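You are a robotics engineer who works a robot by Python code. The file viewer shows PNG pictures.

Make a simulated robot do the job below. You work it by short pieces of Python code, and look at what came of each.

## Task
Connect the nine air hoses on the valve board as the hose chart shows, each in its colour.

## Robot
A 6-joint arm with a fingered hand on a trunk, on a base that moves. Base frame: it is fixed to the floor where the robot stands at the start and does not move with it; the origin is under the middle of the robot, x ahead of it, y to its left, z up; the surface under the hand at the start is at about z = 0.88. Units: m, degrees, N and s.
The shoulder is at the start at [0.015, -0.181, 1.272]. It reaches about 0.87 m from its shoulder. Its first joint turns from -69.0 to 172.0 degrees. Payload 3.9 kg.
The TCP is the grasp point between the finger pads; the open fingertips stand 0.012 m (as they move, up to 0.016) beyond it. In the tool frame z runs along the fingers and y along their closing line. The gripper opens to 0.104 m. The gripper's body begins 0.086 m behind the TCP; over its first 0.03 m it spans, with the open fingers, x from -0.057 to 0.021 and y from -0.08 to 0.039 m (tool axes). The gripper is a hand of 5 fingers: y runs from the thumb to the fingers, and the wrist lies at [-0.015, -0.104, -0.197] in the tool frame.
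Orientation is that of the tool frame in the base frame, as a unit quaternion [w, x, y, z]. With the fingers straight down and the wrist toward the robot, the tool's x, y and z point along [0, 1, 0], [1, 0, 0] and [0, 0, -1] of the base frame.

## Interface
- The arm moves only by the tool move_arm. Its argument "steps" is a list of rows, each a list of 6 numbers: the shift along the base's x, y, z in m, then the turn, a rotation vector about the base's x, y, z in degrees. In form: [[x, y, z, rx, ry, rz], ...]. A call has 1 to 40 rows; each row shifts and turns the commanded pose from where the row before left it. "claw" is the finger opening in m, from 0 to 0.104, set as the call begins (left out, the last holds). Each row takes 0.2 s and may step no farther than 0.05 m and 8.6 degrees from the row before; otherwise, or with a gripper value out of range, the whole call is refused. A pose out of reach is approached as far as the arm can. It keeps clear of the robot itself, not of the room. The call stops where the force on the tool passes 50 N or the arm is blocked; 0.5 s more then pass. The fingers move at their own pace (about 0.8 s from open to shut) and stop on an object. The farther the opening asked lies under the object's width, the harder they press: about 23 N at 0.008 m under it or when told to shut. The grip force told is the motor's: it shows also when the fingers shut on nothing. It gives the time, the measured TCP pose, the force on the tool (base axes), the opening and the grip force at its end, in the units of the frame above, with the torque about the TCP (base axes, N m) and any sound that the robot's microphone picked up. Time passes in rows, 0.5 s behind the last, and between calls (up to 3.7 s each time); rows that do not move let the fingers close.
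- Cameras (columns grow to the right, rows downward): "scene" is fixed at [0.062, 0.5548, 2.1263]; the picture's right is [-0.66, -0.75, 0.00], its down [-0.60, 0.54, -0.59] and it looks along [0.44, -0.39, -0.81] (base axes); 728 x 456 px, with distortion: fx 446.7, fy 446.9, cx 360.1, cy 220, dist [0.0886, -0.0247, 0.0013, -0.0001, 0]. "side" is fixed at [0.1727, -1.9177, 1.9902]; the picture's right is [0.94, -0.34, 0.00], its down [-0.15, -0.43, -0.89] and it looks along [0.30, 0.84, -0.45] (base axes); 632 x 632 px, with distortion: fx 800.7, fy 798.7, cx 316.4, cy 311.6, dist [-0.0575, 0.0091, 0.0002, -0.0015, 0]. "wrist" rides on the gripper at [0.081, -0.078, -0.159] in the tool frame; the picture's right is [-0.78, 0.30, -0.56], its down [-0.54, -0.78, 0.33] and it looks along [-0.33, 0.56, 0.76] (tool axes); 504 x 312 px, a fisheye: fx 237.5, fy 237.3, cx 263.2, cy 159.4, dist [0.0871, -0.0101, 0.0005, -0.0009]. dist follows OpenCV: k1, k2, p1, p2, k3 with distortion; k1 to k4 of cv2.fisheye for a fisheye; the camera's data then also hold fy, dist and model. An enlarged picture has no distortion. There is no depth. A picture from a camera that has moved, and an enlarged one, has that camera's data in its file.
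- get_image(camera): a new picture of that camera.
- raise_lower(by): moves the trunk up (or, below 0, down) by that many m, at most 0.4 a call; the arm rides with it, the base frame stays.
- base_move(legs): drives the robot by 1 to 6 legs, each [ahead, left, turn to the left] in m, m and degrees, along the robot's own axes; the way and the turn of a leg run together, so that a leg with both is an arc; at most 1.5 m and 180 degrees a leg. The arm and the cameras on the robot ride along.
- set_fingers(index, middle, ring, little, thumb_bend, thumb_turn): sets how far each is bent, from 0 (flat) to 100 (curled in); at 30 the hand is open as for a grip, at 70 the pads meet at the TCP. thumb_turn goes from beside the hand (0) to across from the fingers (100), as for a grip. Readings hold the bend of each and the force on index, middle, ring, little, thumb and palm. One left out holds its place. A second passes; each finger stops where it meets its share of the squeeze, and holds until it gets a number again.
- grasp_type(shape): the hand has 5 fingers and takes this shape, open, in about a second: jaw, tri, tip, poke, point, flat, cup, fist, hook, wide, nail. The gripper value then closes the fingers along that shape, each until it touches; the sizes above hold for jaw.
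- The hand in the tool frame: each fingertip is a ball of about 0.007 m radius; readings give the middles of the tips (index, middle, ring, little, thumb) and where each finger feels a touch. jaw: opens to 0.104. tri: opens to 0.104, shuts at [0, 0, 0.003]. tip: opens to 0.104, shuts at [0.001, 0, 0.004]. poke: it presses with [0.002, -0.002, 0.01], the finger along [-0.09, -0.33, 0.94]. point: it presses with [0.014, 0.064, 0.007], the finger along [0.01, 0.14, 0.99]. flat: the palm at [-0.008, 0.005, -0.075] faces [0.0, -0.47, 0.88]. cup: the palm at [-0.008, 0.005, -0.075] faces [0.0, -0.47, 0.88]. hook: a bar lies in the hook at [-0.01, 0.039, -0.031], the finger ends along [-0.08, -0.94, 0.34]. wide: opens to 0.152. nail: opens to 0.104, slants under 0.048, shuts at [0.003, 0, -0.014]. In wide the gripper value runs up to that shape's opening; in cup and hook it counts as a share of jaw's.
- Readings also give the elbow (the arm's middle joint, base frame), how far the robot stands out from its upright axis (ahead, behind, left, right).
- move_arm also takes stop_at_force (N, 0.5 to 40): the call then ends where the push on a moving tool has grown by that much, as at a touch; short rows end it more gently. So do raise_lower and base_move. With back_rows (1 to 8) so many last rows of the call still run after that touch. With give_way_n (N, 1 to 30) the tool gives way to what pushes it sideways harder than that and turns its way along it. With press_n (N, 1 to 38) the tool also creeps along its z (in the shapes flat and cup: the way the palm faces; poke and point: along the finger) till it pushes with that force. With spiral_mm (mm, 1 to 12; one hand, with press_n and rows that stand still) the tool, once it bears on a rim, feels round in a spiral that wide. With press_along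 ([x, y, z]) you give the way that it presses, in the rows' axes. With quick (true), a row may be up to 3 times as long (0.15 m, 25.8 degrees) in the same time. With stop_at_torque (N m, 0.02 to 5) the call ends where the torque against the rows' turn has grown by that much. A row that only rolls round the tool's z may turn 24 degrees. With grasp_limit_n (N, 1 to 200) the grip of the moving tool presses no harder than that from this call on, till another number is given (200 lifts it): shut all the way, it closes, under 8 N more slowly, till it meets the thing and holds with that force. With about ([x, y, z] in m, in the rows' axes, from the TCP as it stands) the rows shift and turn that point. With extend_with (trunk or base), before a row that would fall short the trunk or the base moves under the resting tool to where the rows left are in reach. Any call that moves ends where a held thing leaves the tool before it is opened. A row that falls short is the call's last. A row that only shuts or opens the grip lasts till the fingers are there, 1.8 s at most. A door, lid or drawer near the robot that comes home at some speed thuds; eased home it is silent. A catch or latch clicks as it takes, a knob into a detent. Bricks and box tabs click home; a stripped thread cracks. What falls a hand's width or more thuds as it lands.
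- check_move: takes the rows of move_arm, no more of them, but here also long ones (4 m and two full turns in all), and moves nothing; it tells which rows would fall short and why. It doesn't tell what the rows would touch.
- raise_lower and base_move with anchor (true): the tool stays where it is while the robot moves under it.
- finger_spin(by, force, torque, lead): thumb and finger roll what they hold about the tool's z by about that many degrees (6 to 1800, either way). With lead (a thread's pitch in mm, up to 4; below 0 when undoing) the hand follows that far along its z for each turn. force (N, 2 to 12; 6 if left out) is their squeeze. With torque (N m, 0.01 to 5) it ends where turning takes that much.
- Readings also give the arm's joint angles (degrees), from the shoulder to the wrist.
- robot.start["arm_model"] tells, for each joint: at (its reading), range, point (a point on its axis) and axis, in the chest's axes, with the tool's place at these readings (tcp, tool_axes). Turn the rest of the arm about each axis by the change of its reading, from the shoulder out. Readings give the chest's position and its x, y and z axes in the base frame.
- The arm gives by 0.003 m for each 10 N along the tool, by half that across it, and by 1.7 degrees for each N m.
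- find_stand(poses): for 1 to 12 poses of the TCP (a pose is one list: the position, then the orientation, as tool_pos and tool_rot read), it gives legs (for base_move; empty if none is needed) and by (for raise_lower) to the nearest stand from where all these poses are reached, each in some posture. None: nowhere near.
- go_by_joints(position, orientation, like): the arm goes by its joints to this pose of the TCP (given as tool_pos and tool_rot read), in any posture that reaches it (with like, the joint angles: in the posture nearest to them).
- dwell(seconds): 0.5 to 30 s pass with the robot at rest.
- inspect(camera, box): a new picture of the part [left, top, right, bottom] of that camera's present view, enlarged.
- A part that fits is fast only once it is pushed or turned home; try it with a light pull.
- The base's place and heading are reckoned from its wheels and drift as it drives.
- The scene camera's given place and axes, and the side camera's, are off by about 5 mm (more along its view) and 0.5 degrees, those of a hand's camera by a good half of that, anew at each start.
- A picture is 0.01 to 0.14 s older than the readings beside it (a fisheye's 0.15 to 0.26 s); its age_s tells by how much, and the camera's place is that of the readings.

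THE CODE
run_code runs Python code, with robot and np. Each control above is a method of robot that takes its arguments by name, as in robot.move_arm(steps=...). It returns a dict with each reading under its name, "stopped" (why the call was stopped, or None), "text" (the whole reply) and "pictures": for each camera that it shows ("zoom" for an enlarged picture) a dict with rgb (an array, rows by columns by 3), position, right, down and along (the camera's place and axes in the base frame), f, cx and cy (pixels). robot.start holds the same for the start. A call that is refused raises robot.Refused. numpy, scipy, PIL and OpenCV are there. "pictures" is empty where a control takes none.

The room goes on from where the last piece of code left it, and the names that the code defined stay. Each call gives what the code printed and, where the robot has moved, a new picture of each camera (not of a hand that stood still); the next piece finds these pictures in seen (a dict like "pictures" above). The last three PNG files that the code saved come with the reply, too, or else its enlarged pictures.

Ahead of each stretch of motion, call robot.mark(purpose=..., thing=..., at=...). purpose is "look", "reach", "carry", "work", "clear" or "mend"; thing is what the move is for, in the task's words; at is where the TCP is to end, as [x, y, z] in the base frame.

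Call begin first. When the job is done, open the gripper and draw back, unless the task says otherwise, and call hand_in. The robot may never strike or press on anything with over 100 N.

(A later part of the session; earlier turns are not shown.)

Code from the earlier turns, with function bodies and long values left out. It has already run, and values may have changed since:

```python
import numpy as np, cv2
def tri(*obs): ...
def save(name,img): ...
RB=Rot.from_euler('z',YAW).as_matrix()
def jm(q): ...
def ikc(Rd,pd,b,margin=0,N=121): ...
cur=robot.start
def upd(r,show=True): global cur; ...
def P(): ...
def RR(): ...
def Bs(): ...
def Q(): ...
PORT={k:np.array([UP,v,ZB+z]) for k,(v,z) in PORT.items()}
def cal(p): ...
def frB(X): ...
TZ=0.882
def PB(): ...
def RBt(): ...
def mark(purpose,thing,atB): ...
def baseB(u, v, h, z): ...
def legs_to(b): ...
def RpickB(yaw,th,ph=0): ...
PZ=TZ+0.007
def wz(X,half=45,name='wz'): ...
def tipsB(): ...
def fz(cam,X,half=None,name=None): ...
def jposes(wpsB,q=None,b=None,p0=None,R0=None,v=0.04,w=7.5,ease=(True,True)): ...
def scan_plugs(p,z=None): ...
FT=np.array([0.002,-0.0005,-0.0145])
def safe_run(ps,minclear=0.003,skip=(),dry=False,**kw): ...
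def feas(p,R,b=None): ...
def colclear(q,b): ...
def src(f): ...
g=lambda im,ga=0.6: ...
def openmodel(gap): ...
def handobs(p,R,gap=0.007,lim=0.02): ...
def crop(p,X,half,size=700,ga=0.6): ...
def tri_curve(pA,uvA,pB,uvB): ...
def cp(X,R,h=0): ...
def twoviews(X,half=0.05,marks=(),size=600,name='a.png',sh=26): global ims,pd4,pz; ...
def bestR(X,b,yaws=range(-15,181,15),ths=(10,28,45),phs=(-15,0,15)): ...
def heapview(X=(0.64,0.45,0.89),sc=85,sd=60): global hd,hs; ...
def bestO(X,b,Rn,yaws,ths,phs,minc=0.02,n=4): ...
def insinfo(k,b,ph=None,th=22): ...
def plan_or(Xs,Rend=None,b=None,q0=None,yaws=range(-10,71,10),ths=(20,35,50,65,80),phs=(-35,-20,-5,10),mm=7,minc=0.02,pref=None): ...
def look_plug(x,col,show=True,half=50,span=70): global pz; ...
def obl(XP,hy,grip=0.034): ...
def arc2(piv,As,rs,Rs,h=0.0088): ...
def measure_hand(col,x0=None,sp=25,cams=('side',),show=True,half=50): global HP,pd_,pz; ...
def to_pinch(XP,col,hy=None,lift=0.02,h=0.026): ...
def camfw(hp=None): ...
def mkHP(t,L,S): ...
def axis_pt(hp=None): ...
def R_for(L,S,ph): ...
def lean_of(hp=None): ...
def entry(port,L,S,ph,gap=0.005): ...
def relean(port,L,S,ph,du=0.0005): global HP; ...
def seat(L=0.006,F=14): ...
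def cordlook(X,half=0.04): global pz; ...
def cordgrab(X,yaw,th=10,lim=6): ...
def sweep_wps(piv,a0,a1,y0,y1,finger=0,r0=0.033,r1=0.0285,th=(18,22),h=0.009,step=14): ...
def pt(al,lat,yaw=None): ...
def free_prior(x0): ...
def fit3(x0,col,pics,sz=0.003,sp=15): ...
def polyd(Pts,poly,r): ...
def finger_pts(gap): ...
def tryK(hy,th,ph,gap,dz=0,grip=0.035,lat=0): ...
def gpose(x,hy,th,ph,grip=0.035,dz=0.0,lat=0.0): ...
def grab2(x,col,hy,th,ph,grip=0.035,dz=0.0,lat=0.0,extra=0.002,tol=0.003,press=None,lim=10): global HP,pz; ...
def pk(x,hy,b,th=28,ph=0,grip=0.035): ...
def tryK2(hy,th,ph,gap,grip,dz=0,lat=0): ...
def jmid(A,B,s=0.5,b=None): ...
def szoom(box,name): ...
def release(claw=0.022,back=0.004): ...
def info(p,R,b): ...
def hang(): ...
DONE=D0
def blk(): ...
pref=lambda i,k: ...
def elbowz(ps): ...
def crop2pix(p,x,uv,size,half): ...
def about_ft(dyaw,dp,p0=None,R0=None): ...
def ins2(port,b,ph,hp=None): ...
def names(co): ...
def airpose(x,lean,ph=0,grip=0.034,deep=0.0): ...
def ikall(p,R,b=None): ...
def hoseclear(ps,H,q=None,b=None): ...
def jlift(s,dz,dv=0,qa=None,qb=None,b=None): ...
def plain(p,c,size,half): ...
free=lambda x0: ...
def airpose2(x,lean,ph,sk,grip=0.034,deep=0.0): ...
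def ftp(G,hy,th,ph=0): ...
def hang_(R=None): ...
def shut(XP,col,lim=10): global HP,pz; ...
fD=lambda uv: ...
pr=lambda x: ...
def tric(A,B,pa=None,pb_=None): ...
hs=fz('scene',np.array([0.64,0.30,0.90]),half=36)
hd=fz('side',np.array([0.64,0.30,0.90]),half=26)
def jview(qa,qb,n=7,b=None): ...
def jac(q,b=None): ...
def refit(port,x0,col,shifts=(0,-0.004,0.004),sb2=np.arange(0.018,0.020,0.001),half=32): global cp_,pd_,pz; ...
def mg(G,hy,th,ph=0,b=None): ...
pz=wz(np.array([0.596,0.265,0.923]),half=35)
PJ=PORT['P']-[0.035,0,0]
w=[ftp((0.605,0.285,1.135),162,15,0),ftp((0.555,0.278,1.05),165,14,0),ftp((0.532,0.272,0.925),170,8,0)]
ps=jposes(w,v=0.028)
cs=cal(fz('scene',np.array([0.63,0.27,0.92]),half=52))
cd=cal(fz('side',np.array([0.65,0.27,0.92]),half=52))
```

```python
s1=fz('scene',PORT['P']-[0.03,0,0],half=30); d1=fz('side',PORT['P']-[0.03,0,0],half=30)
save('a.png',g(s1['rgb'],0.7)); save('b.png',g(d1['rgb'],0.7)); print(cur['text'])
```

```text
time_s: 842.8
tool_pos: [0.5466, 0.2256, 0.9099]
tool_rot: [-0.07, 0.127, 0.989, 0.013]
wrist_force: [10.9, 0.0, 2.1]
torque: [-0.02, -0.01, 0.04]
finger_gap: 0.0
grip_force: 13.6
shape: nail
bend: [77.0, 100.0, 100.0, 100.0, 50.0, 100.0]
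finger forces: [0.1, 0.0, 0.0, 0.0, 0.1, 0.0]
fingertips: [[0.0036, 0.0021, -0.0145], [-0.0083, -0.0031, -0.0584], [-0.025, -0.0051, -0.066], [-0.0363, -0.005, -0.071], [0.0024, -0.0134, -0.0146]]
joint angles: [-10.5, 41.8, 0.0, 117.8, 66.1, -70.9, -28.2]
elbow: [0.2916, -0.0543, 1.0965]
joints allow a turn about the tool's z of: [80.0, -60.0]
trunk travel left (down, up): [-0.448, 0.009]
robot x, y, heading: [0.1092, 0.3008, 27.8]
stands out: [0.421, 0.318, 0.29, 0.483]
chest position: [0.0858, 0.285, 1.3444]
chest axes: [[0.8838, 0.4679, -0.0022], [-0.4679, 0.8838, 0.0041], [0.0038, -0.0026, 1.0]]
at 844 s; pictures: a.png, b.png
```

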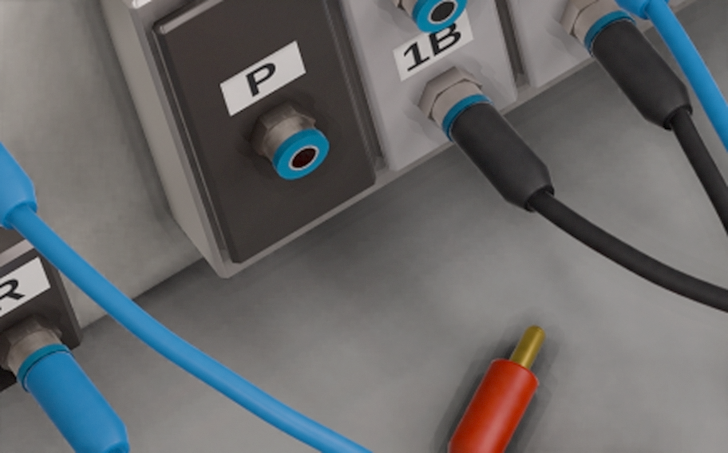

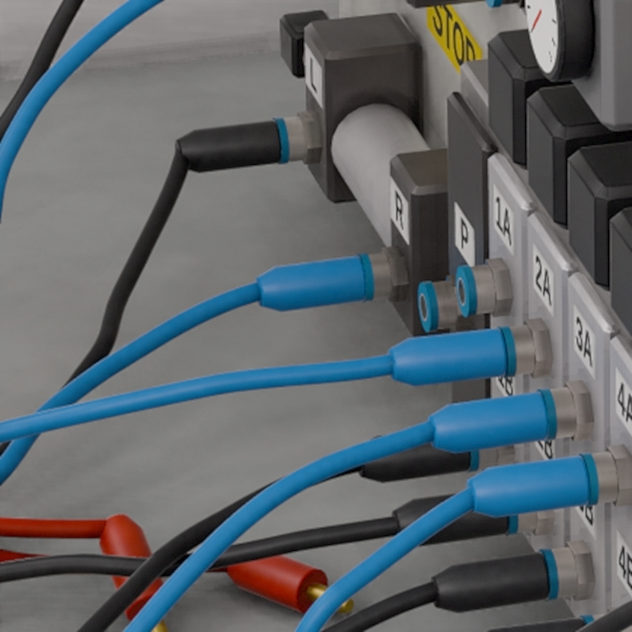

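```python
DONE.discard('P')
heapview([0.68,0.27,0.92],60,52)
for G in [(0.60,0.28,1.27),(0.56,0.32,1.26),(0.52,0.35,1.21),(0.52,0.33,1.13),(0.51,0.25,1.0),(0.50,0.09,0.90)]:
    print(G)
    for th,ph in ((15,0),(30,0),(45,0),(15,-20),(30,-20),(15,20)): print('  th',th,ph,[mg(G,hy,th,ph) for hy in (135,150,165,180)])
```

```text
(0.6, 0.28, 1.27)
  th 15 0 [' 14/ 304', ' 21/ 265', ' 14/ 238', '  1/ 218']
  th 30 0 ['   --   ', ' 29/ 269', ' 11/ 231', '   --   ']
  th 45 0 ['   --   ', ' 31/ 265', '  8/ 224', '   --   ']
  th 15 -20 ['   --   ', '   --   ', '   --   ', ' 33/ 268']
  th 30 -20 ['   --   ', '   --   ', ' 31/ 284', ' 17/ 235']
  th 15 20 ['   --   ', '   --   ', '   --   ', '   --   ']
(0.56, 0.32, 1.26)
  th 15 0 ['  6/ 238', ' 12/ 233', ' 13/ 216', '  3/ 198']
  th 30 0 ['   --   ', ' 19/ 255', ' 15/ 217', '  0/ 193']
  th 45 0 ['   --   ', ' 26/ 261', ' 16/ 214', '   --   ']
  th 15 -20 ['   --   ', '   --   ', '   --   ', ' 25/ 264']
  th 30 -20 ['   --   ', '   --   ', ' 26/ 286', ' 25/ 228']
  th 15 20 ['   --   ', '   --   ', '   --   ', '   --   ']
(0.52, 0.35, 1.21)
  th 15 0 ['   --   ', '  3/ 187', '  9/ 182', '  7/ 166']
  th 30 0 ['   --   ', '  9/ 235', ' 18/ 196', '  5/ 165']
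  th 45 0 ['   --   ', ' 16/ 251', ' 23/ 196', '  4/ 160']
  th 15 -20 ['   --   ', '   --   ', '   --   ', ' 15/ 253']
  th 30 -20 ['   --   ', '   --   ', ' 16/ 280', ' 26/ 213']
  th 15 20 ['   --   ', '   --   ', '   --   ', '   --   ']
(0.52, 0.33, 1.13)
  th 15 0 ['   --   ', '  3/ 221', '  9/ 202', ' 16/ 175']
  th 30 0 ['   --   ', ' 10/ 254', ' 18/ 205', ' 13/ 166']
  th 45 0 ['   --   ', ' 19/ 255', ' 28/ 196', '  8/ 155']
  th 15 -20 ['   --   ', '   --   ', '   --   ', ' 17/ 263']
  th 30 -20 ['   --   ', '   --   ', ' 20/ 279', ' 29/ 212']
  th 15 20 ['   --   ', '   --   ', '   --   ', '   --   ']
(0.51, 0.25, 1.0)
  th 15 0 ['   --   ', '   --   ', '   --   ', ' 21/ 232']
  th 30 0 ['   --   ', '   --   ', ' 26/ 249', ' 29/ 199']
  th 45 0 ['   --   ', ' 32/ 265', ' 38/ 211', ' 15/ 170']
  th 15 -20 ['   --   ', '   --   ', '   --   ', ' 30/ 269']
  th 30 -20 ['   --   ', '   --   ', ' 24/ 271', ' 41/ 219']
  th 15 20 [' 10/ 173', ' 14/ 184', ' 17/ 162', '  6/ 138']
(0.5, 0.09, 0.9)
  th 15 0 ['   --   ', '   --   ', '   --   ', '   --   ']
  th 30 0 ['   --   ', '   --   ', ' 32/ 273', ' 38/ 239']
  th 45 0 ['  2/ 277', ' 26/ 250', ' 30/ 221', ' 13/ 194']
  th 15 -20 ['   --   ', '   --   ', '   --   ', ' 18/ 263']
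  th 30 -20 ['  0/ 285', '   --   ', ' 18/ 245', ' 26/ 218']
  th 15 20 ['   --   ', '   --   ', '   --   ', ' 28/ 238']
at 844 s; pictures: a.png, b.png
```

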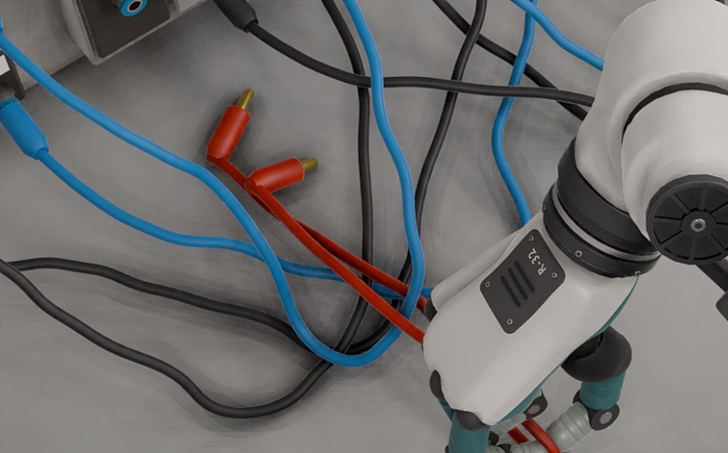

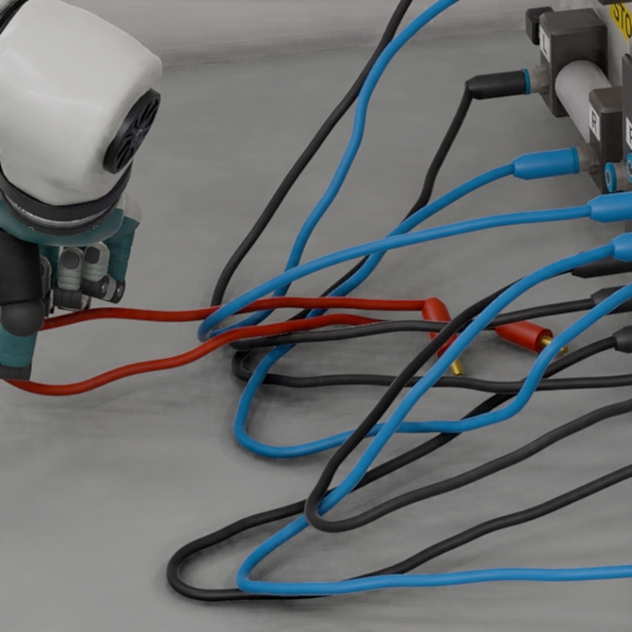

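```python
w=[ftp((0.485,0.275,0.97),170,25,-5),ftp((0.475,0.285,1.08),170,38,-5)]
for x in w: print(ikall(*x))
ps=jposes(w,v=0.025); mark('mend','red hose out of the other hoses',w[-1][0]); safe_run(ps+ps[-1:])
heapview([0.60,0.28,0.97],60,65)
```

```text
[([-15, 58, 0, 120, 94, -62, -25], 24, 206)]
[([-9, 77, 0, 123, 123, -59, -19], 21, 267)]
  sim 10 rows ok True margin 21 maxstep 9 q [ -9.  77.   0. 123. 123. -59. -19.] {'table': (0.046, 0, 15)}
    (0.52,0.27,0.92) (0.48,0.28,0.97) (0.46,0.28,1.03) (0.47,0.29,1.07)
t 846.4 p [0.4835, 0.2439, 1.0656] F [-0.1, -0.5, -1.0] T [-0.02, 0.03, 0.02] gap 0.0 grip 13.8 q [-8.6, 74.1, 0.0, 123.2, 119.5, -61.1, -16.2] | stop: None ["joints allow a turn about the tool's z of: [20.0, -60.0]"]
at 847 s; pictures: scene, wrist, side, a.png, b.png
```

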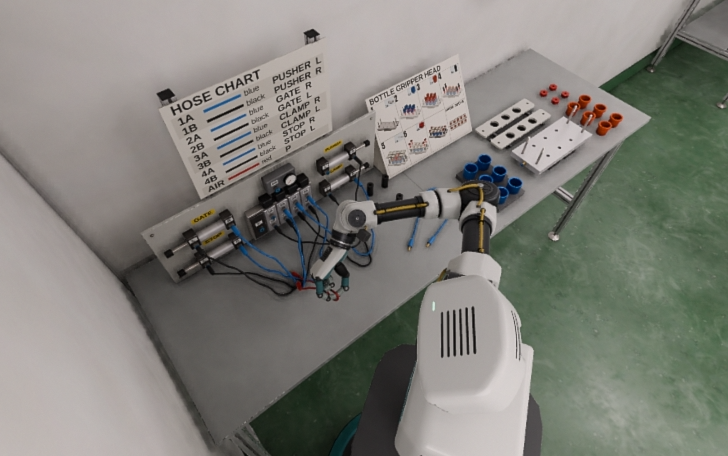

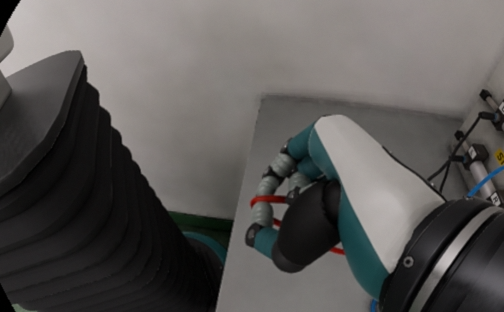

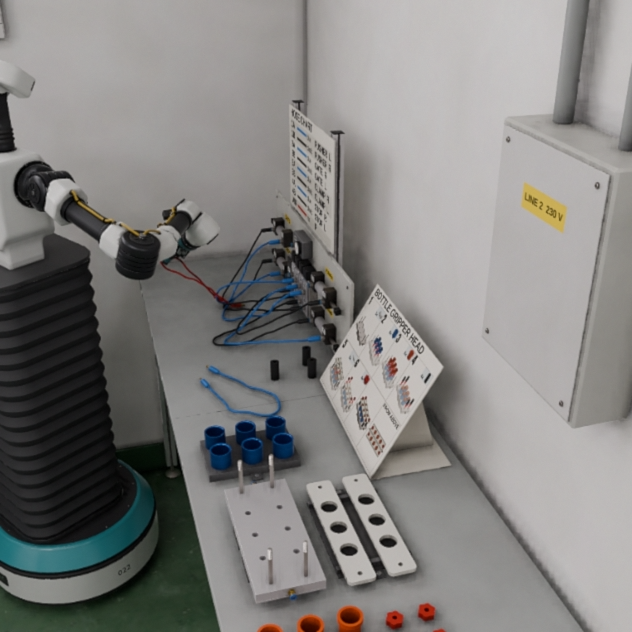

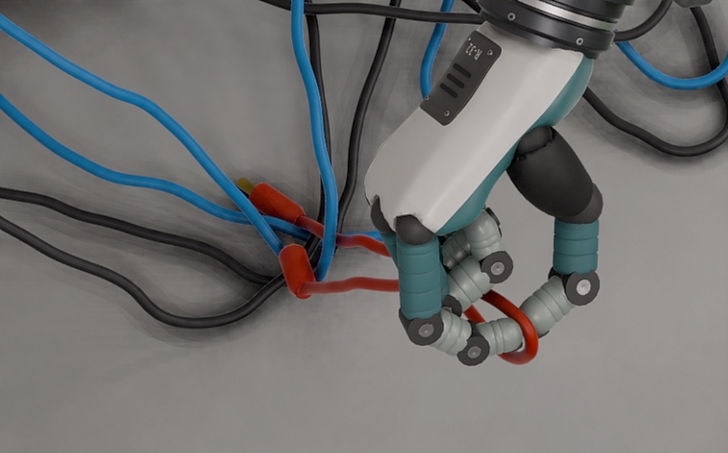

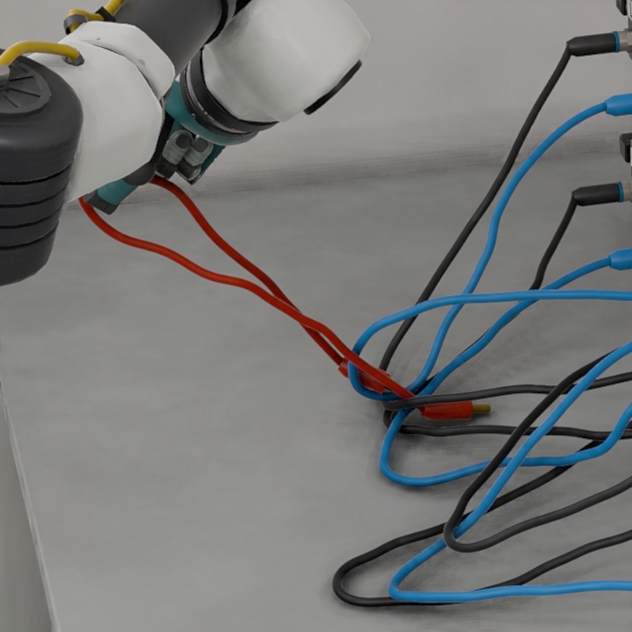

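```python
w=[ftp((0.485,0.30,1.17),170,36,-5),ftp((0.515,0.335,1.245),168,32,-5)]
for x in w: print(ikall(*x))
ps=jposes(w,v=0.025); mark('mend','red hose out of the other hoses',w[-1][0]); safe_run(ps+ps[-1:])
heapview([0.55,0.32,1.02],75,85)
```

```text
[([2, 86, 0, 126, 131, -59, -12], 18, 304)]
[([28, 62, 0, 124, 113, -84, 12], 20, 236)]
  sim 10 rows ok True margin 18 maxstep 9 q [ 28.  62.   0. 124. 113. -84.  12.] {}
    (0.47,0.29,1.08) (0.47,0.30,1.14) (0.50,0.32,1.21) (0.51,0.34,1.23)
t 849.1 p [0.527, 0.2897, 1.2312] F [0.7, 0.5, 0.3] T [0.0, 0.0, 0.01] gap 0.0 grip 13.4 q [29.0, 58.8, 0.0, 123.8, 111.8, -87.4, 14.2] | stop: None ["joints allow a turn about the tool's z of: [40.0, -50.0]"]
at 849 s; pictures: scene, wrist, side, a.png, b.png
```

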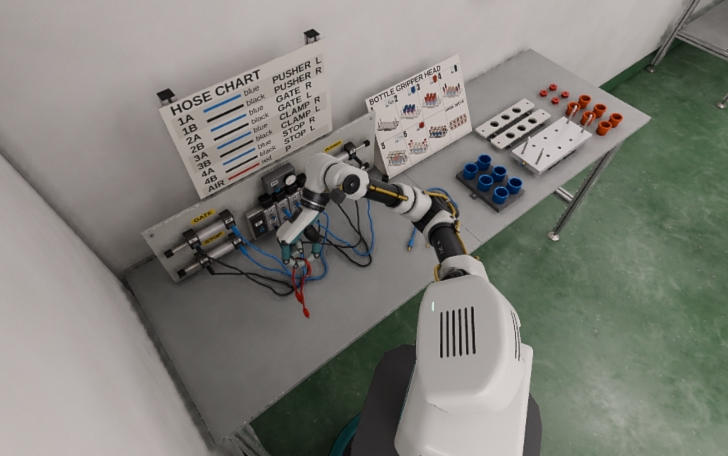

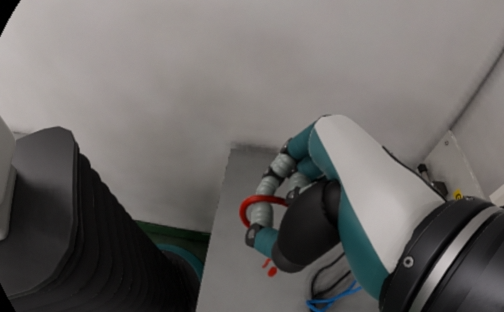

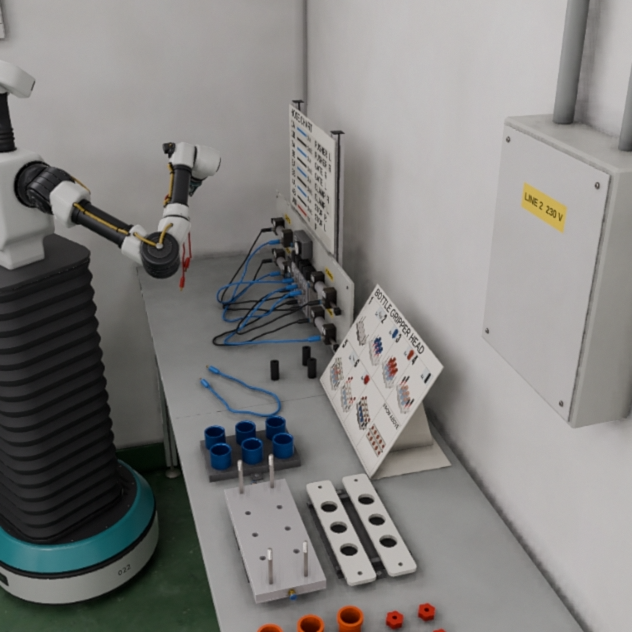

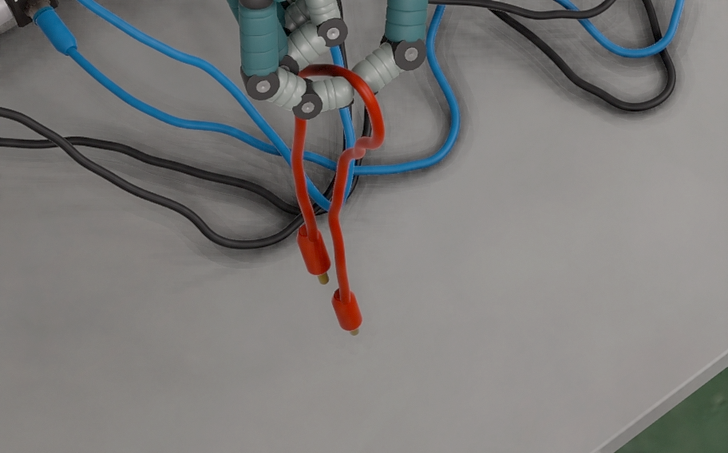

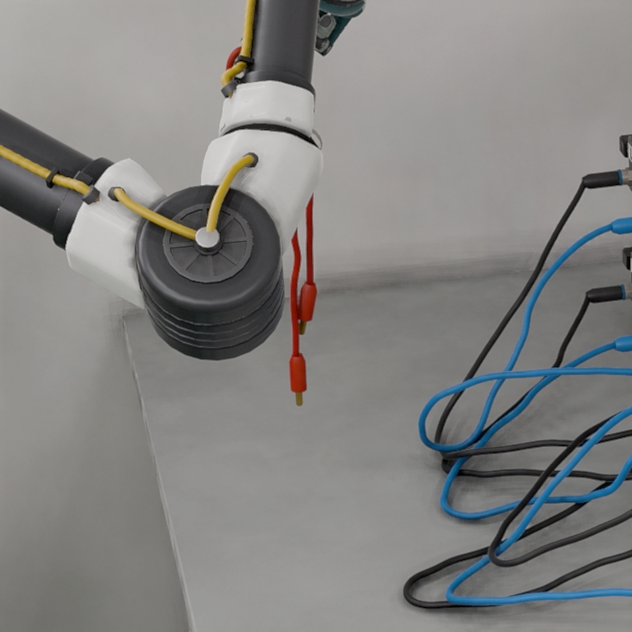

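```python
cs=cal(hs); cd=cal(hd); Ta,e=tri((cs,(354,333)),(cd,(299,405))); Tb,e2=tri((cs,(324,283)),(cd,(303,333))); G0=PB()+RBt()@FT
print(Ta,e,Tb,e2,G0); La,Lb_=G0[2]-Ta[2],G0[2]-Tb[2]; print(La,Lb_)
w=[ftp((0.555,0.385,TZ+La+0.012),165,32,-5),ftp((0.50,0.325,TZ+Lb_+0.008),170,36,-5),ftp((0.485,0.19,1.045),172,32,-3),ftp((0.49,0.075,0.905),175,26,0)]
for x in w: print(ikall(*x))
ps=jposes(w,v=0.028); safe_run(ps+ps[-1:],dry=True)
```

```text
[0.534 0.345 0.936] 0.003836637242417261 [0.543 0.352 0.998] 0.004093035660942922 [0.512 0.334 1.246]
0.3096719977854956 0.2479858191163522
[([32, 39, 0, 117, 93, -98, 13], 17, 153)]
[([10, 62, 0, 123, 111, -76, -2], 21, 225)]
[]
[([-36, 80, 0, 93, 132, -58, -72], 30, 284)]
Traceback (most recent call last):
  File "code522", line 5, in <module>
    ps=jposes(w,v=0.028); safe_run(ps+ps[-1:],dry=True)
  File "code57", line 14, in jposes
    Rl=Rl if R is None else R; qs.append(keyq(Rl,p,b,qs[-1]))
                                         ~~~~^^^^^^^^^^^^^^^
  File "code57", line 7, in keyq
    if not ok: raise RuntimeError('no IK at %s'%toB(p))
               ^^^^^^^^^^^^^^^^^^^^^^^^^^^^^^^^^^^^^^^^
RuntimeError: no IK at [0.479 0.192 1.032]
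at 849 s; pictures: none, as the robot has not moved
```

```python
def search(G,qref,hys=(130,145,160,175,190),ths=(10,25,40),phs=(-10,5,20,35),n=4,q2max=68):
    out=[]
    for hy in hys:
        for th in ths:
            for ph in phs:
                q=feas(*ftp(G,hy,th,ph))
                if q is not None and q[1]<q2max and jm(q)>12 and colclear(q,Bs())>0.0: out.append((round(np.abs(q-qref).max()),hy,th,ph,round(jm(q)),q.round(0).astype(int).tolist()))
    return sorted(out)[:n]
qr=Q()
for G in [(0.535,0.375,1.205),(0.475,0.315,1.135),(0.475,0.19,1.045),(0.49,0.075,0.91)]:
    o=search(G,qr); print(G); [print('   ',x) for x in o]
    if o: qr=np.array(o[0][-1],float)
```

```text
(0.535, 0.375, 1.205)
    (9, 160, 40, -10, 23, [22, 52, 0, 121, 105, -78, 13])
    (15, 175, 25, -10, 20, [30, 43, 0, 121, 98, -95, 2])
    (18, 160, 40, 5, 13, [32, 40, 0, 118, 96, -102, 27])
    (18, 175, 40, -10, 17, [32, 41, 0, 111, 108, -98, 5])
(0.475, 0.315, 1.135)
    (15, 175, 40, 5, 20, [14, 54, 0, 124, 109, -93, 8])
    (20, 160, 40, 20, 15, [15, 53, 0, 129, 100, -98, 31])
    (25, 190, 40, -10, 16, [17, 49, 0, 115, 118, -99, -12])
    (26, 175, 40, -10, 22, [5, 66, 0, 122, 122, -72, -13])
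(0.475, 0.19, 1.045)
(0.49, 0.075, 0.91)
    (30, 175, 40, 35, 16, [-11, 57, 0, 97, 83, -99, -22])
    (33, 160, 40, 35, 31, [-19, 65, 0, 97, 94, -84, -13])
    (36, 175, 25, 35, 30, [-22, 64, 0, 109, 77, -85, -23])
    (43, 190, 25, 35, 19, [-17, 57, 0, 111, 69, -96, -35])
at 849 s; pictures: none, as the robot has not moved
```

```python
qr=np.array([14,54,0,124,109,-93,8.])
for G in [(0.50,0.26,1.09),(0.52,0.21,1.045),(0.53,0.20,1.03),(0.545,0.15,0.97),(0.545,0.105,0.91)]:
    o=search(G,qr,hys=(160,175,190,205),ths=(10,25,40,55),phs=(-10,5,20,35),q2max=72); print(G); [print('   ',x) for x in o]
    if o: qr=np.array(o[0][-1],float)
```

```text
(0.5, 0.26, 1.09)
    (12, 160, 55, 20, 30, [2, 65, 0, 113, 116, -85, 14])
    (13, 160, 40, 20, 23, [3, 67, 0, 121, 105, -84, 14])
    (17, 160, 25, 20, 14, [3, 66, 0, 130, 92, -87, 15])
    (17, 175, 40, 5, 28, [5, 64, 0, 116, 114, -86, -9])
(0.52, 0.21, 1.045)
    (12, 160, 55, 20, 28, [-2, 66, 0, 103, 116, -87, 2])
    (20, 175, 40, 20, 12, [7, 57, 0, 109, 100, -103, -6])
    (23, 175, 25, 20, 22, [1, 63, 0, 120, 93, -93, -9])
    (30, 175, 55, 5, 14, [7, 57, 0, 95, 118, -101, -16])
(0.53, 0.2, 1.03)
    (5, 160, 55, 20, 25, [0, 63, 0, 98, 114, -90, 0])
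    (10, 160, 40, 20, 33, [-4, 69, 0, 109, 106, -82, -2])
    (21, 160, 55, 5, 34, [-6, 67, 0, 95, 127, -81, -19])
    (25, 175, 25, 20, 21, [1, 62, 0, 116, 91, -94, -13])
(0.545, 0.15, 0.97)
    (14, 160, 55, 20, 18, [2, 57, 0, 84, 107, -97, -13])
    (15, 160, 40, 20, 30, [-6, 64, 0, 97, 102, -85, -15])
    (26, 175, 25, 20, 26, [-5, 62, 0, 106, 89, -89, -26])
    (28, 160, 55, 5, 24, [-1, 59, 0, 79, 119, -91, -28])
(0.545, 0.105, 0.91)
    (14, 160, 40, 20, 28, [-5, 58, 0, 84, 97, -87, -27])
    (17, 160, 55, 20, 14, [5, 51, 0, 67, 98, -101, -26])
    (23, 175, 40, 20, 13, [3, 50, 0, 81, 86, -102, -36])
    (24, 175, 25, 20, 29, [-9, 58, 0, 96, 85, -86, -37])
at 849 s; pictures: none, as the robot has not moved
```

```python
w=[ftp((0.535,0.38,1.205),163,36,-5),ftp((0.525,0.37,1.178),165,38,-3),ftp((0.468,0.315,1.135),172,42,3),ftp((0.47,0.295,1.11),170,44,8)]
for x in w: print(ikall(*x))
ps=jposes(w,v=0.02); mark('mend','red hose down on the clear strip',[0.525,0.115,0.92]); safe_run(ps+ps[-1:])
heapview([0.53,0.33,0.96],60,65)
```

```text
[([28, 44, 0, 121, 98, -92, 17], 23, 169)]
[([24, 45, 0, 120, 100, -92, 14], 23, 169)]
[([10, 60, 0, 125, 112, -84, 6], 19, 220)]
[([5, 62, 0, 124, 112, -83, 6], 20, 227)]
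  sim 14 rows ok True margin 19 maxstep 5 q [  5.  62.   0. 124. 112. -83.   6.] {}
    (0.52,0.36,1.22) (0.52,0.38,1.18) (0.49,0.35,1.14) (0.46,0.31,1.12) (0.46,0.30,1.10)
t 852.5 p [0.4808, 0.2525, 1.0951] F [0.4, 0.2, -0.5] T [0.02, 0.0, -0.01] gap 0.0 grip 13.5 q [6.2, 59.5, 0.0, 122.8, 109.8, -85.9, 7.8] | stop: None ["joints allow a turn about the tool's z of: [50.0, -50.0]"]
at 853 s; pictures: scene, wrist, side, a.png, b.png
```

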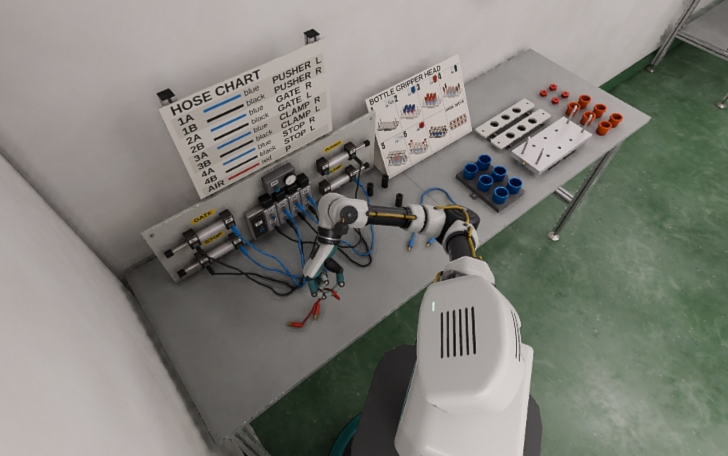

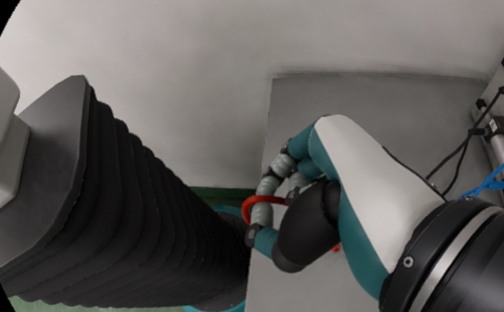

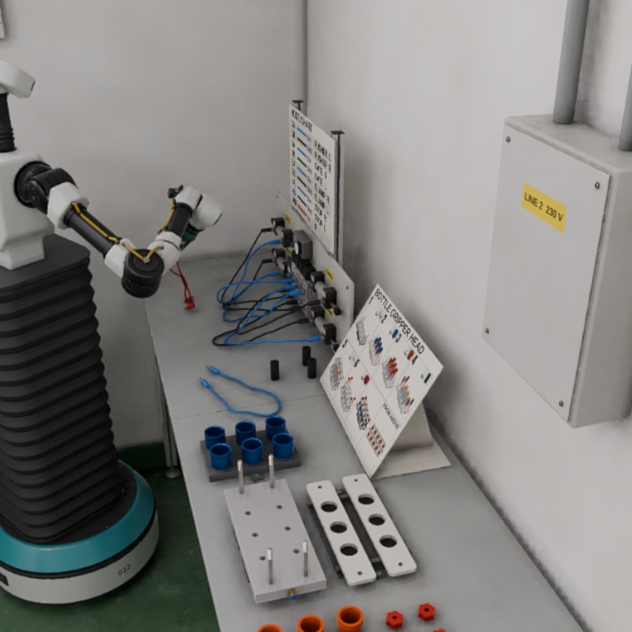

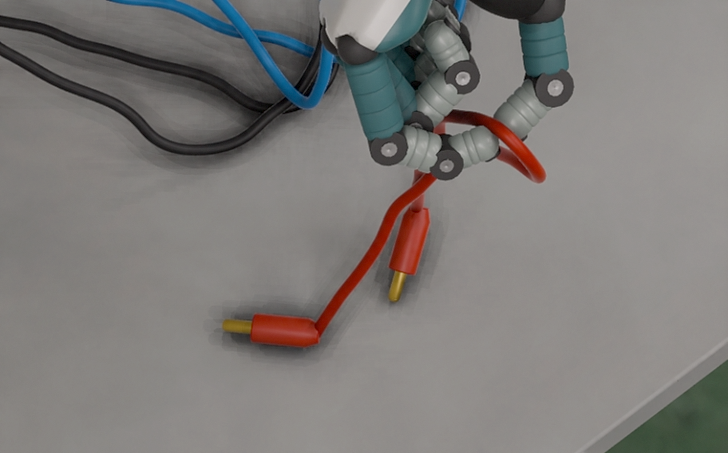

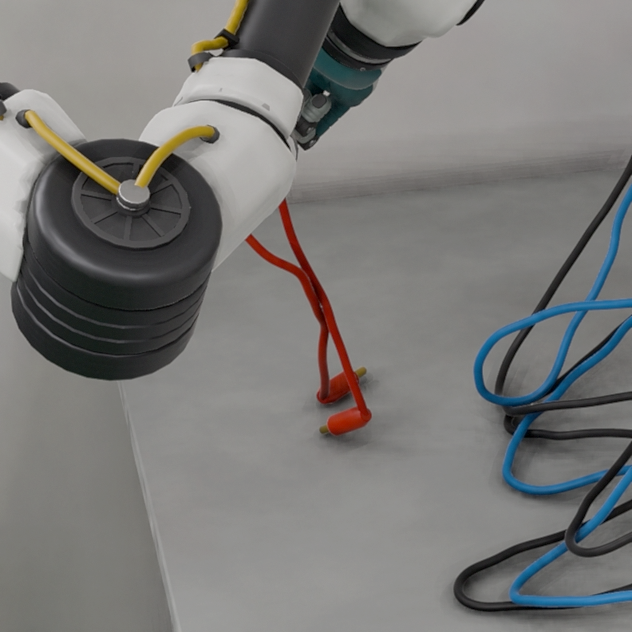

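```python
cs=cal(hs); cd=cal(hd)
print([(c,x.round(3),n,s) for c,x,n,s in scan_plugs(cs)])
print(tri((cs,(394,300)),(cd,(321,431))),tri((cs,(420,210)),(cd,(367,415))),tri((cs,(320,332)),(cd,(322,399))))
xa=np.array([0.55,0.405,PZ,62,0])
path=[(PB()+RBt()@FT,170,44,8),((0.455,0.2,1.04),170,35,8),((0.465,0.105,0.915),170,20,5)]
for bb in [(-0.03,0.40,25),(-0.03,0.45,25),(-0.05,0.42,15),(0.0,0.45,25),(0.0,0.48,20),(-0.05,0.36,30),(-0.08,0.36,30),(0.02,0.45,33),(-0.02,0.40,33)]:
    b=baseB(*bb,1.346); o=[]
    for G,hy,th,ph in path:
        q=feas(*ftp(G,hy,th,ph),b); o.append(None if q is None else (round(jm(q)),round(q[1]),round(q[3])))
    print(bb,o,[pk(xa,hy,b) for hy in (55,70)])
```

```text
[]
(array([0.525, 0.325, 0.883]), np.float64(0.00027701699434405587)) (array([0.549, 0.292, 0.906]), np.float64(0.0025572488829445554)) (array([0.532, 0.363, 0.887]), np.float64(1.5526269498194597e-05))
(-0.03, 0.4, 25) [None, (8, 55, 89), (25, 55, 73)] [(21, -59, 93), (27, -26, 97)]
(-0.03, 0.45, 25) [None, (9, 61, 83), (22, 57, 63)] [(29, -13, 97), (35, 21, 100)]
(-0.05, 0.42, 15) [None, None, (10, 36, 50)] [(15, -95, 84), (20, -66, 87)]
(0.0, 0.45, 25) [(2, 53, 93), (19, 70, 91), (30, 64, 73)] [(27, -24, 102), (34, 15, 105)]
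(0.0, 0.48, 20) [None, (5, 58, 85), (18, 55, 64)] [(26, -27, 101), (33, 13, 103)]
(-0.05, 0.36, 30) [None, (14, 58, 89), (31, 59, 76)] [(22, -51, 89), (27, -21, 93)]
(-0.08, 0.36, 30) [None, (6, 51, 80), (23, 53, 65)] [(24, -38, 84), (29, -9, 88)]
(0.02, 0.45, 33) [None, None, (8, 93, 74)] [(35, 21, 109), (33, 58, 111)]
(-0.02, 0.4, 33) [(14, 62, 95), None, (43, 76, 78)] [(29, -12, 100), (36, 23, 103)]
at 853 s; pictures: none, as the robot has not moved
```

```python
G0=PB()+RBt()@FT
def ff(G,hy,th,ph,b):
    s_=[q for q in ikc(RB@RpickB(hy,th,ph),frB(ftp(G,hy,th,ph)[0]),b) if q[5]<0 and q[1]<100]
    return [(round(jm(q)),round(q[1]),round(q[5])) for q in s_]
for bb in [(-0.02,0.40,30),(-0.02,0.42,27),(0.0,0.42,30),(-0.04,0.38,30)]:
    b=baseB(*bb,1.346); print(bb,[pk(xa,hy,b) for hy in (55,70)],ff(G0,170,44,8,b))
    for G in [(0.455,0.2,1.04),(0.465,0.105,0.915)]:
        print('   ',G,[((hy,th,ph),ff(G,hy,th,ph,b)) for hy,th,ph in [(170,35,8),(165,30,10),(160,25,12),(170,20,10),(160,20,20),(175,25,0)]])
```

```text
(-0.02, 0.4, 30) [(26, -32, 98), (32, 5, 102)] [(6, 54, -109)]
    (0.455, 0.2, 1.04) [((170, 35, 8), [(27, 73, -88)]), ((165, 30, 10), [(40, 87, -70)]), ((160, 25, 12), []), ((170, 20, 10), []), ((160, 20, 20), []), ((175, 25, 0), [])]
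    (0.465, 0.105, 0.915) [((170, 35, 8), [(14, 56, -101)]), ((165, 30, 10), [(26, 61, -89)]), ((160, 25, 12), [(39, 68, -76)]), ((170, 20, 10), [(38, 68, -77)]), ((160, 20, 20), [(42, 69, -73)]), ((175, 25, 0), [(23, 61, -92)])]
(-0.02, 0.42, 27) [(25, -33, 98), (32, 5, 101)] [(1, 50, -114)]
    (0.455, 0.2, 1.04) [((170, 35, 8), [(17, 66, -98)]), ((165, 30, 10), [(31, 74, -84)]), ((160, 25, 12), []), ((170, 20, 10), []), ((160, 20, 20), []), ((175, 25, 0), [(31, 75, -84)])]
    (0.465, 0.105, 0.915) [((170, 35, 8), [(8, 51, -107)]), ((165, 30, 10), [(19, 56, -96)]), ((160, 25, 12), [(31, 62, -84)]), ((170, 20, 10), [(30, 62, -85)]), ((160, 20, 20), [(33, 63, -82)]), ((175, 25, 0), [(16, 56, -99)])]
(0.0, 0.42, 30) [(27, -22, 103), (34, 17, 106)] [(13, 62, -102)]
    (0.455, 0.2, 1.04) [((170, 35, 8), []), ((165, 30, 10), []), ((160, 25, 12), []), ((170, 20, 10), []), ((160, 20, 20), []), ((175, 25, 0), [])]
    (0.465, 0.105, 0.915) [((170, 35, 8), [(17, 60, -98)]), ((165, 30, 10), [(31, 67, -84)]), ((160, 25, 12), [(45, 75, -69)]), ((170, 20, 10), [(44, 75, -69)]), ((160, 20, 20), [(39, 79, -62)]), ((175, 25, 0), [(27, 66, -88)])]
(-0.04, 0.38, 30) [(24, -40, 93), (30, -7, 97)] [(1, 47, -114)]
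    (0.455, 0.2, 1.04) [((170, 35, 8), [(18, 63, -97)]), ((165, 30, 10), [(30, 70, -85)]), ((160, 25, 12), [(41, 80, -71)]), ((170, 20, 10), [(39, 77, -76)]), ((160, 20, 20), [(33, 73, -82)]), ((175, 25, 0), [(31, 72, -84)])]
    (0.465, 0.105, 0.915) [((170, 35, 8), [(11, 51, -104)]), ((165, 30, 10), [(22, 56, -93)]), ((160, 25, 12), [(33, 61, -82)]), ((170, 20, 10), [(32, 61, -83)]), ((160, 20, 20), [(33, 61, -82)]), ((175, 25, 0), [(19, 56, -96)])]
at 853 s; pictures: none, as the robot has not moved
```

```python
bn=baseB(-0.02,0.40,30.5,1.346); print(legs_to(bn))
mark('mend','red hose down on the clear strip',[0.465,0.105,0.90])
upd(robot.base_move(legs=legs_to(bn),anchor=True)); print(PB()+RBt()@FT,hang_())
w=[ftp((0.458,0.20,1.035),169,34,8),ftp((0.462,0.135,0.955),165,27,9),ftp((0.468,0.098,0.905),163,20,6)]
ps=jposes(w,v=0.028); safe_run(ps+ps[-1:],dry=True)
```

```text
[[-0.047513250797149235, 0.13130994769696247, -2.047621220133152]]
t 856.7 p [0.4825, 0.2548, 1.0967] F [-0.4, 0.0, -0.4] T [0.0, 0.0, 0.02] gap 0.0 grip 13.8 q [22.9, 53.6, 0.0, 93.4, 107.3, -108.3, -7.4] | stop: None []
[0.474 0.298 1.11 ] [169.7  44.    8. ]
  sim 13 rows ok True margin 9 maxstep 6 q [-15.  70.   0.  76. 113. -70. -62.] {'table': (0.021, 11, 18)}
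    (0.46,0.29,1.09) (0.46,0.22,1.05) (0.45,0.18,0.98) (0.46,0.12,0.92) (0.46,0.10,0.89)
NOT RUN True {} every row is in reach
at 857 s; pictures: scene, wrist, side
```

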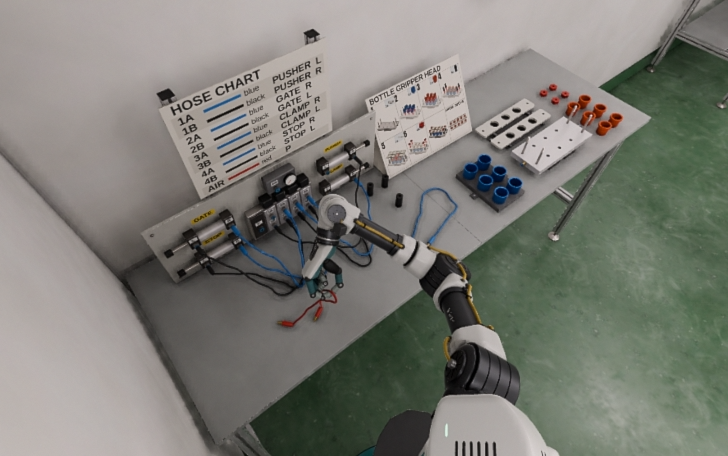

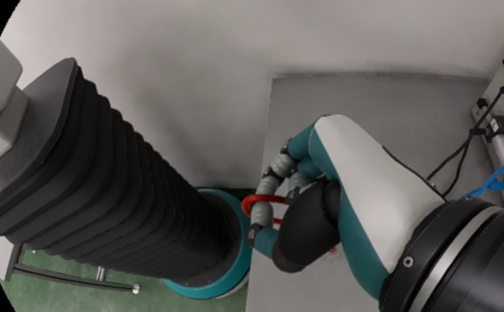

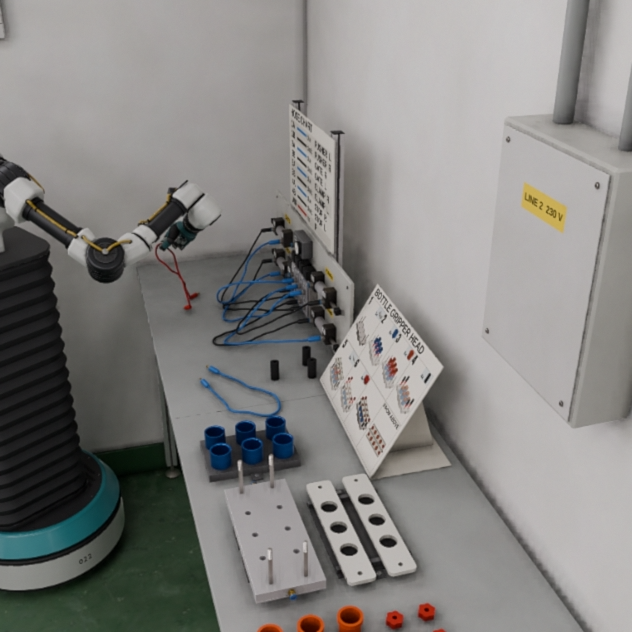

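```python
w=[ftp((0.458,0.20,1.035),169,34,8),ftp((0.464,0.135,0.955),165,27,9),ftp((0.474,0.095,0.903),163,20,6)]
ps=jposes(w,v=0.028); safe_run(ps+ps[-1:])
heapview([0.52,0.25,0.9],60,55)
```

```text
sim 13 rows ok True margin 9 maxstep 7 q [-12.  68.   0.  74. 110. -73. -62.] {'table': (0.019, 11, 18)}
    (0.46,0.29,1.09) (0.46,0.22,1.05) (0.45,0.17,0.98) (0.47,0.12,0.92) (0.47,0.09,0.89)
t 860.1 p [0.4696, 0.0499, 0.8868] F [0.9, -0.2, -0.3] T [0.0, -0.01, 0.01] gap 0.0 grip 14.1 q [-14.1, 68.8, 0.0, 76.0, 110.5, -71.2, -61.1] | stop: None ["joints allow a turn about the tool's z of: [20.0, -40.0]"]
at 860 s; pictures: scene, wrist, side, a.png, b.png
```

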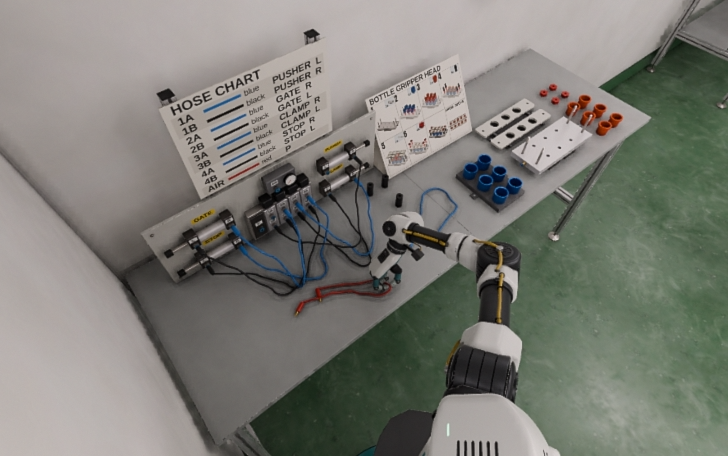

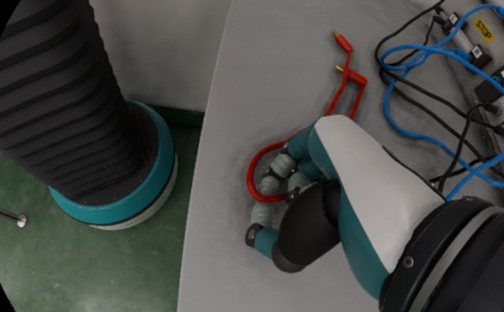

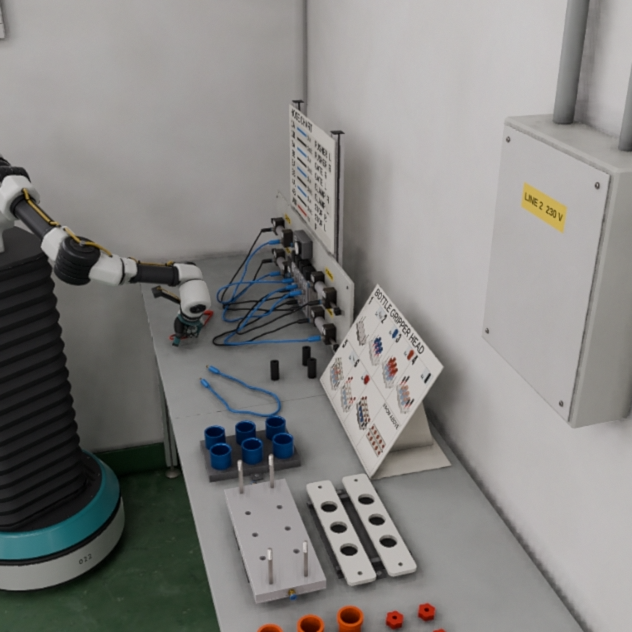

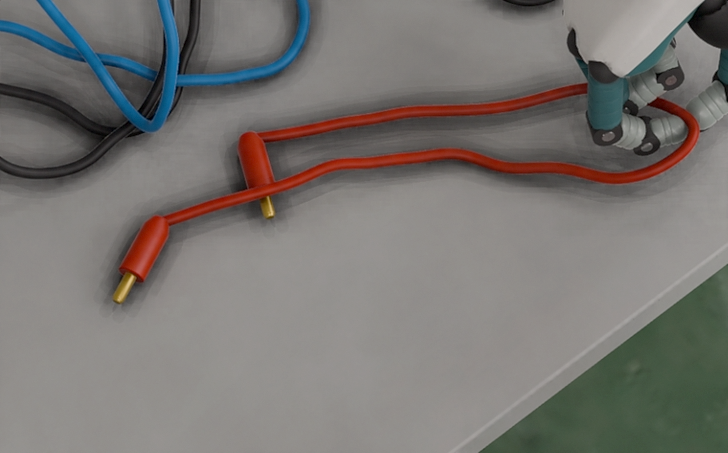

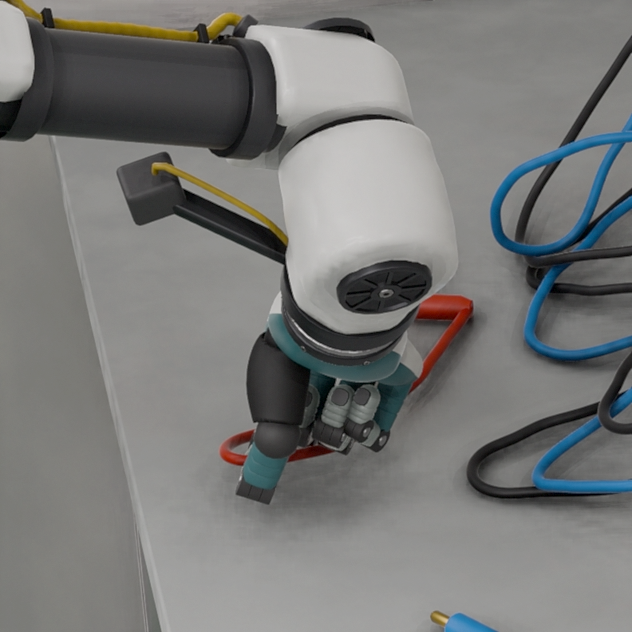

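```python
mark('clear','let go of the red hose',PB()+[0,0.02,0.05])
G0=PB()+RBt()@FT
ps=jposes([ftp(G0+[0.002,0.0,0.018],163,20,6),ftp(G0+[0.008,0.03,0.055],160,21,6)],v=0.02)
safe_run([(P(),RR())]*2+ps,claw=0.024)
heapview([0.55,0.28,0.9],50,50)
print([(c,x.round(3),n,s) for c,x,n,s in scan_plugs(cal(hs))])
```

```text
sim 7 rows ok True margin 39 maxstep 4 q [-22.  82.   0.  83. 125. -63. -56.] {'table': (0.019, 1, 18)}
    (0.47,0.09,0.89) (0.47,0.09,0.91) (0.48,0.12,0.94)
t 862.5 p [0.482, 0.0809, 0.9415] F [0.5, -0.2, -0.8] T [0.0, -0.01, 0.02] gap 0.0248 grip 0.2 q [-22.7, 82.2, 0.0, 85.7, 123.9, -61.2, -54.4] | stop: None ["joints allow a turn about the tool's z of: [0.0, -40.0]"]
[('red', array([  0.582,   0.241,   0.889, 244.891,   0.   ]), 19, 0.79)]
at 863 s; pictures: scene, wrist, side, a.png, b.png
```

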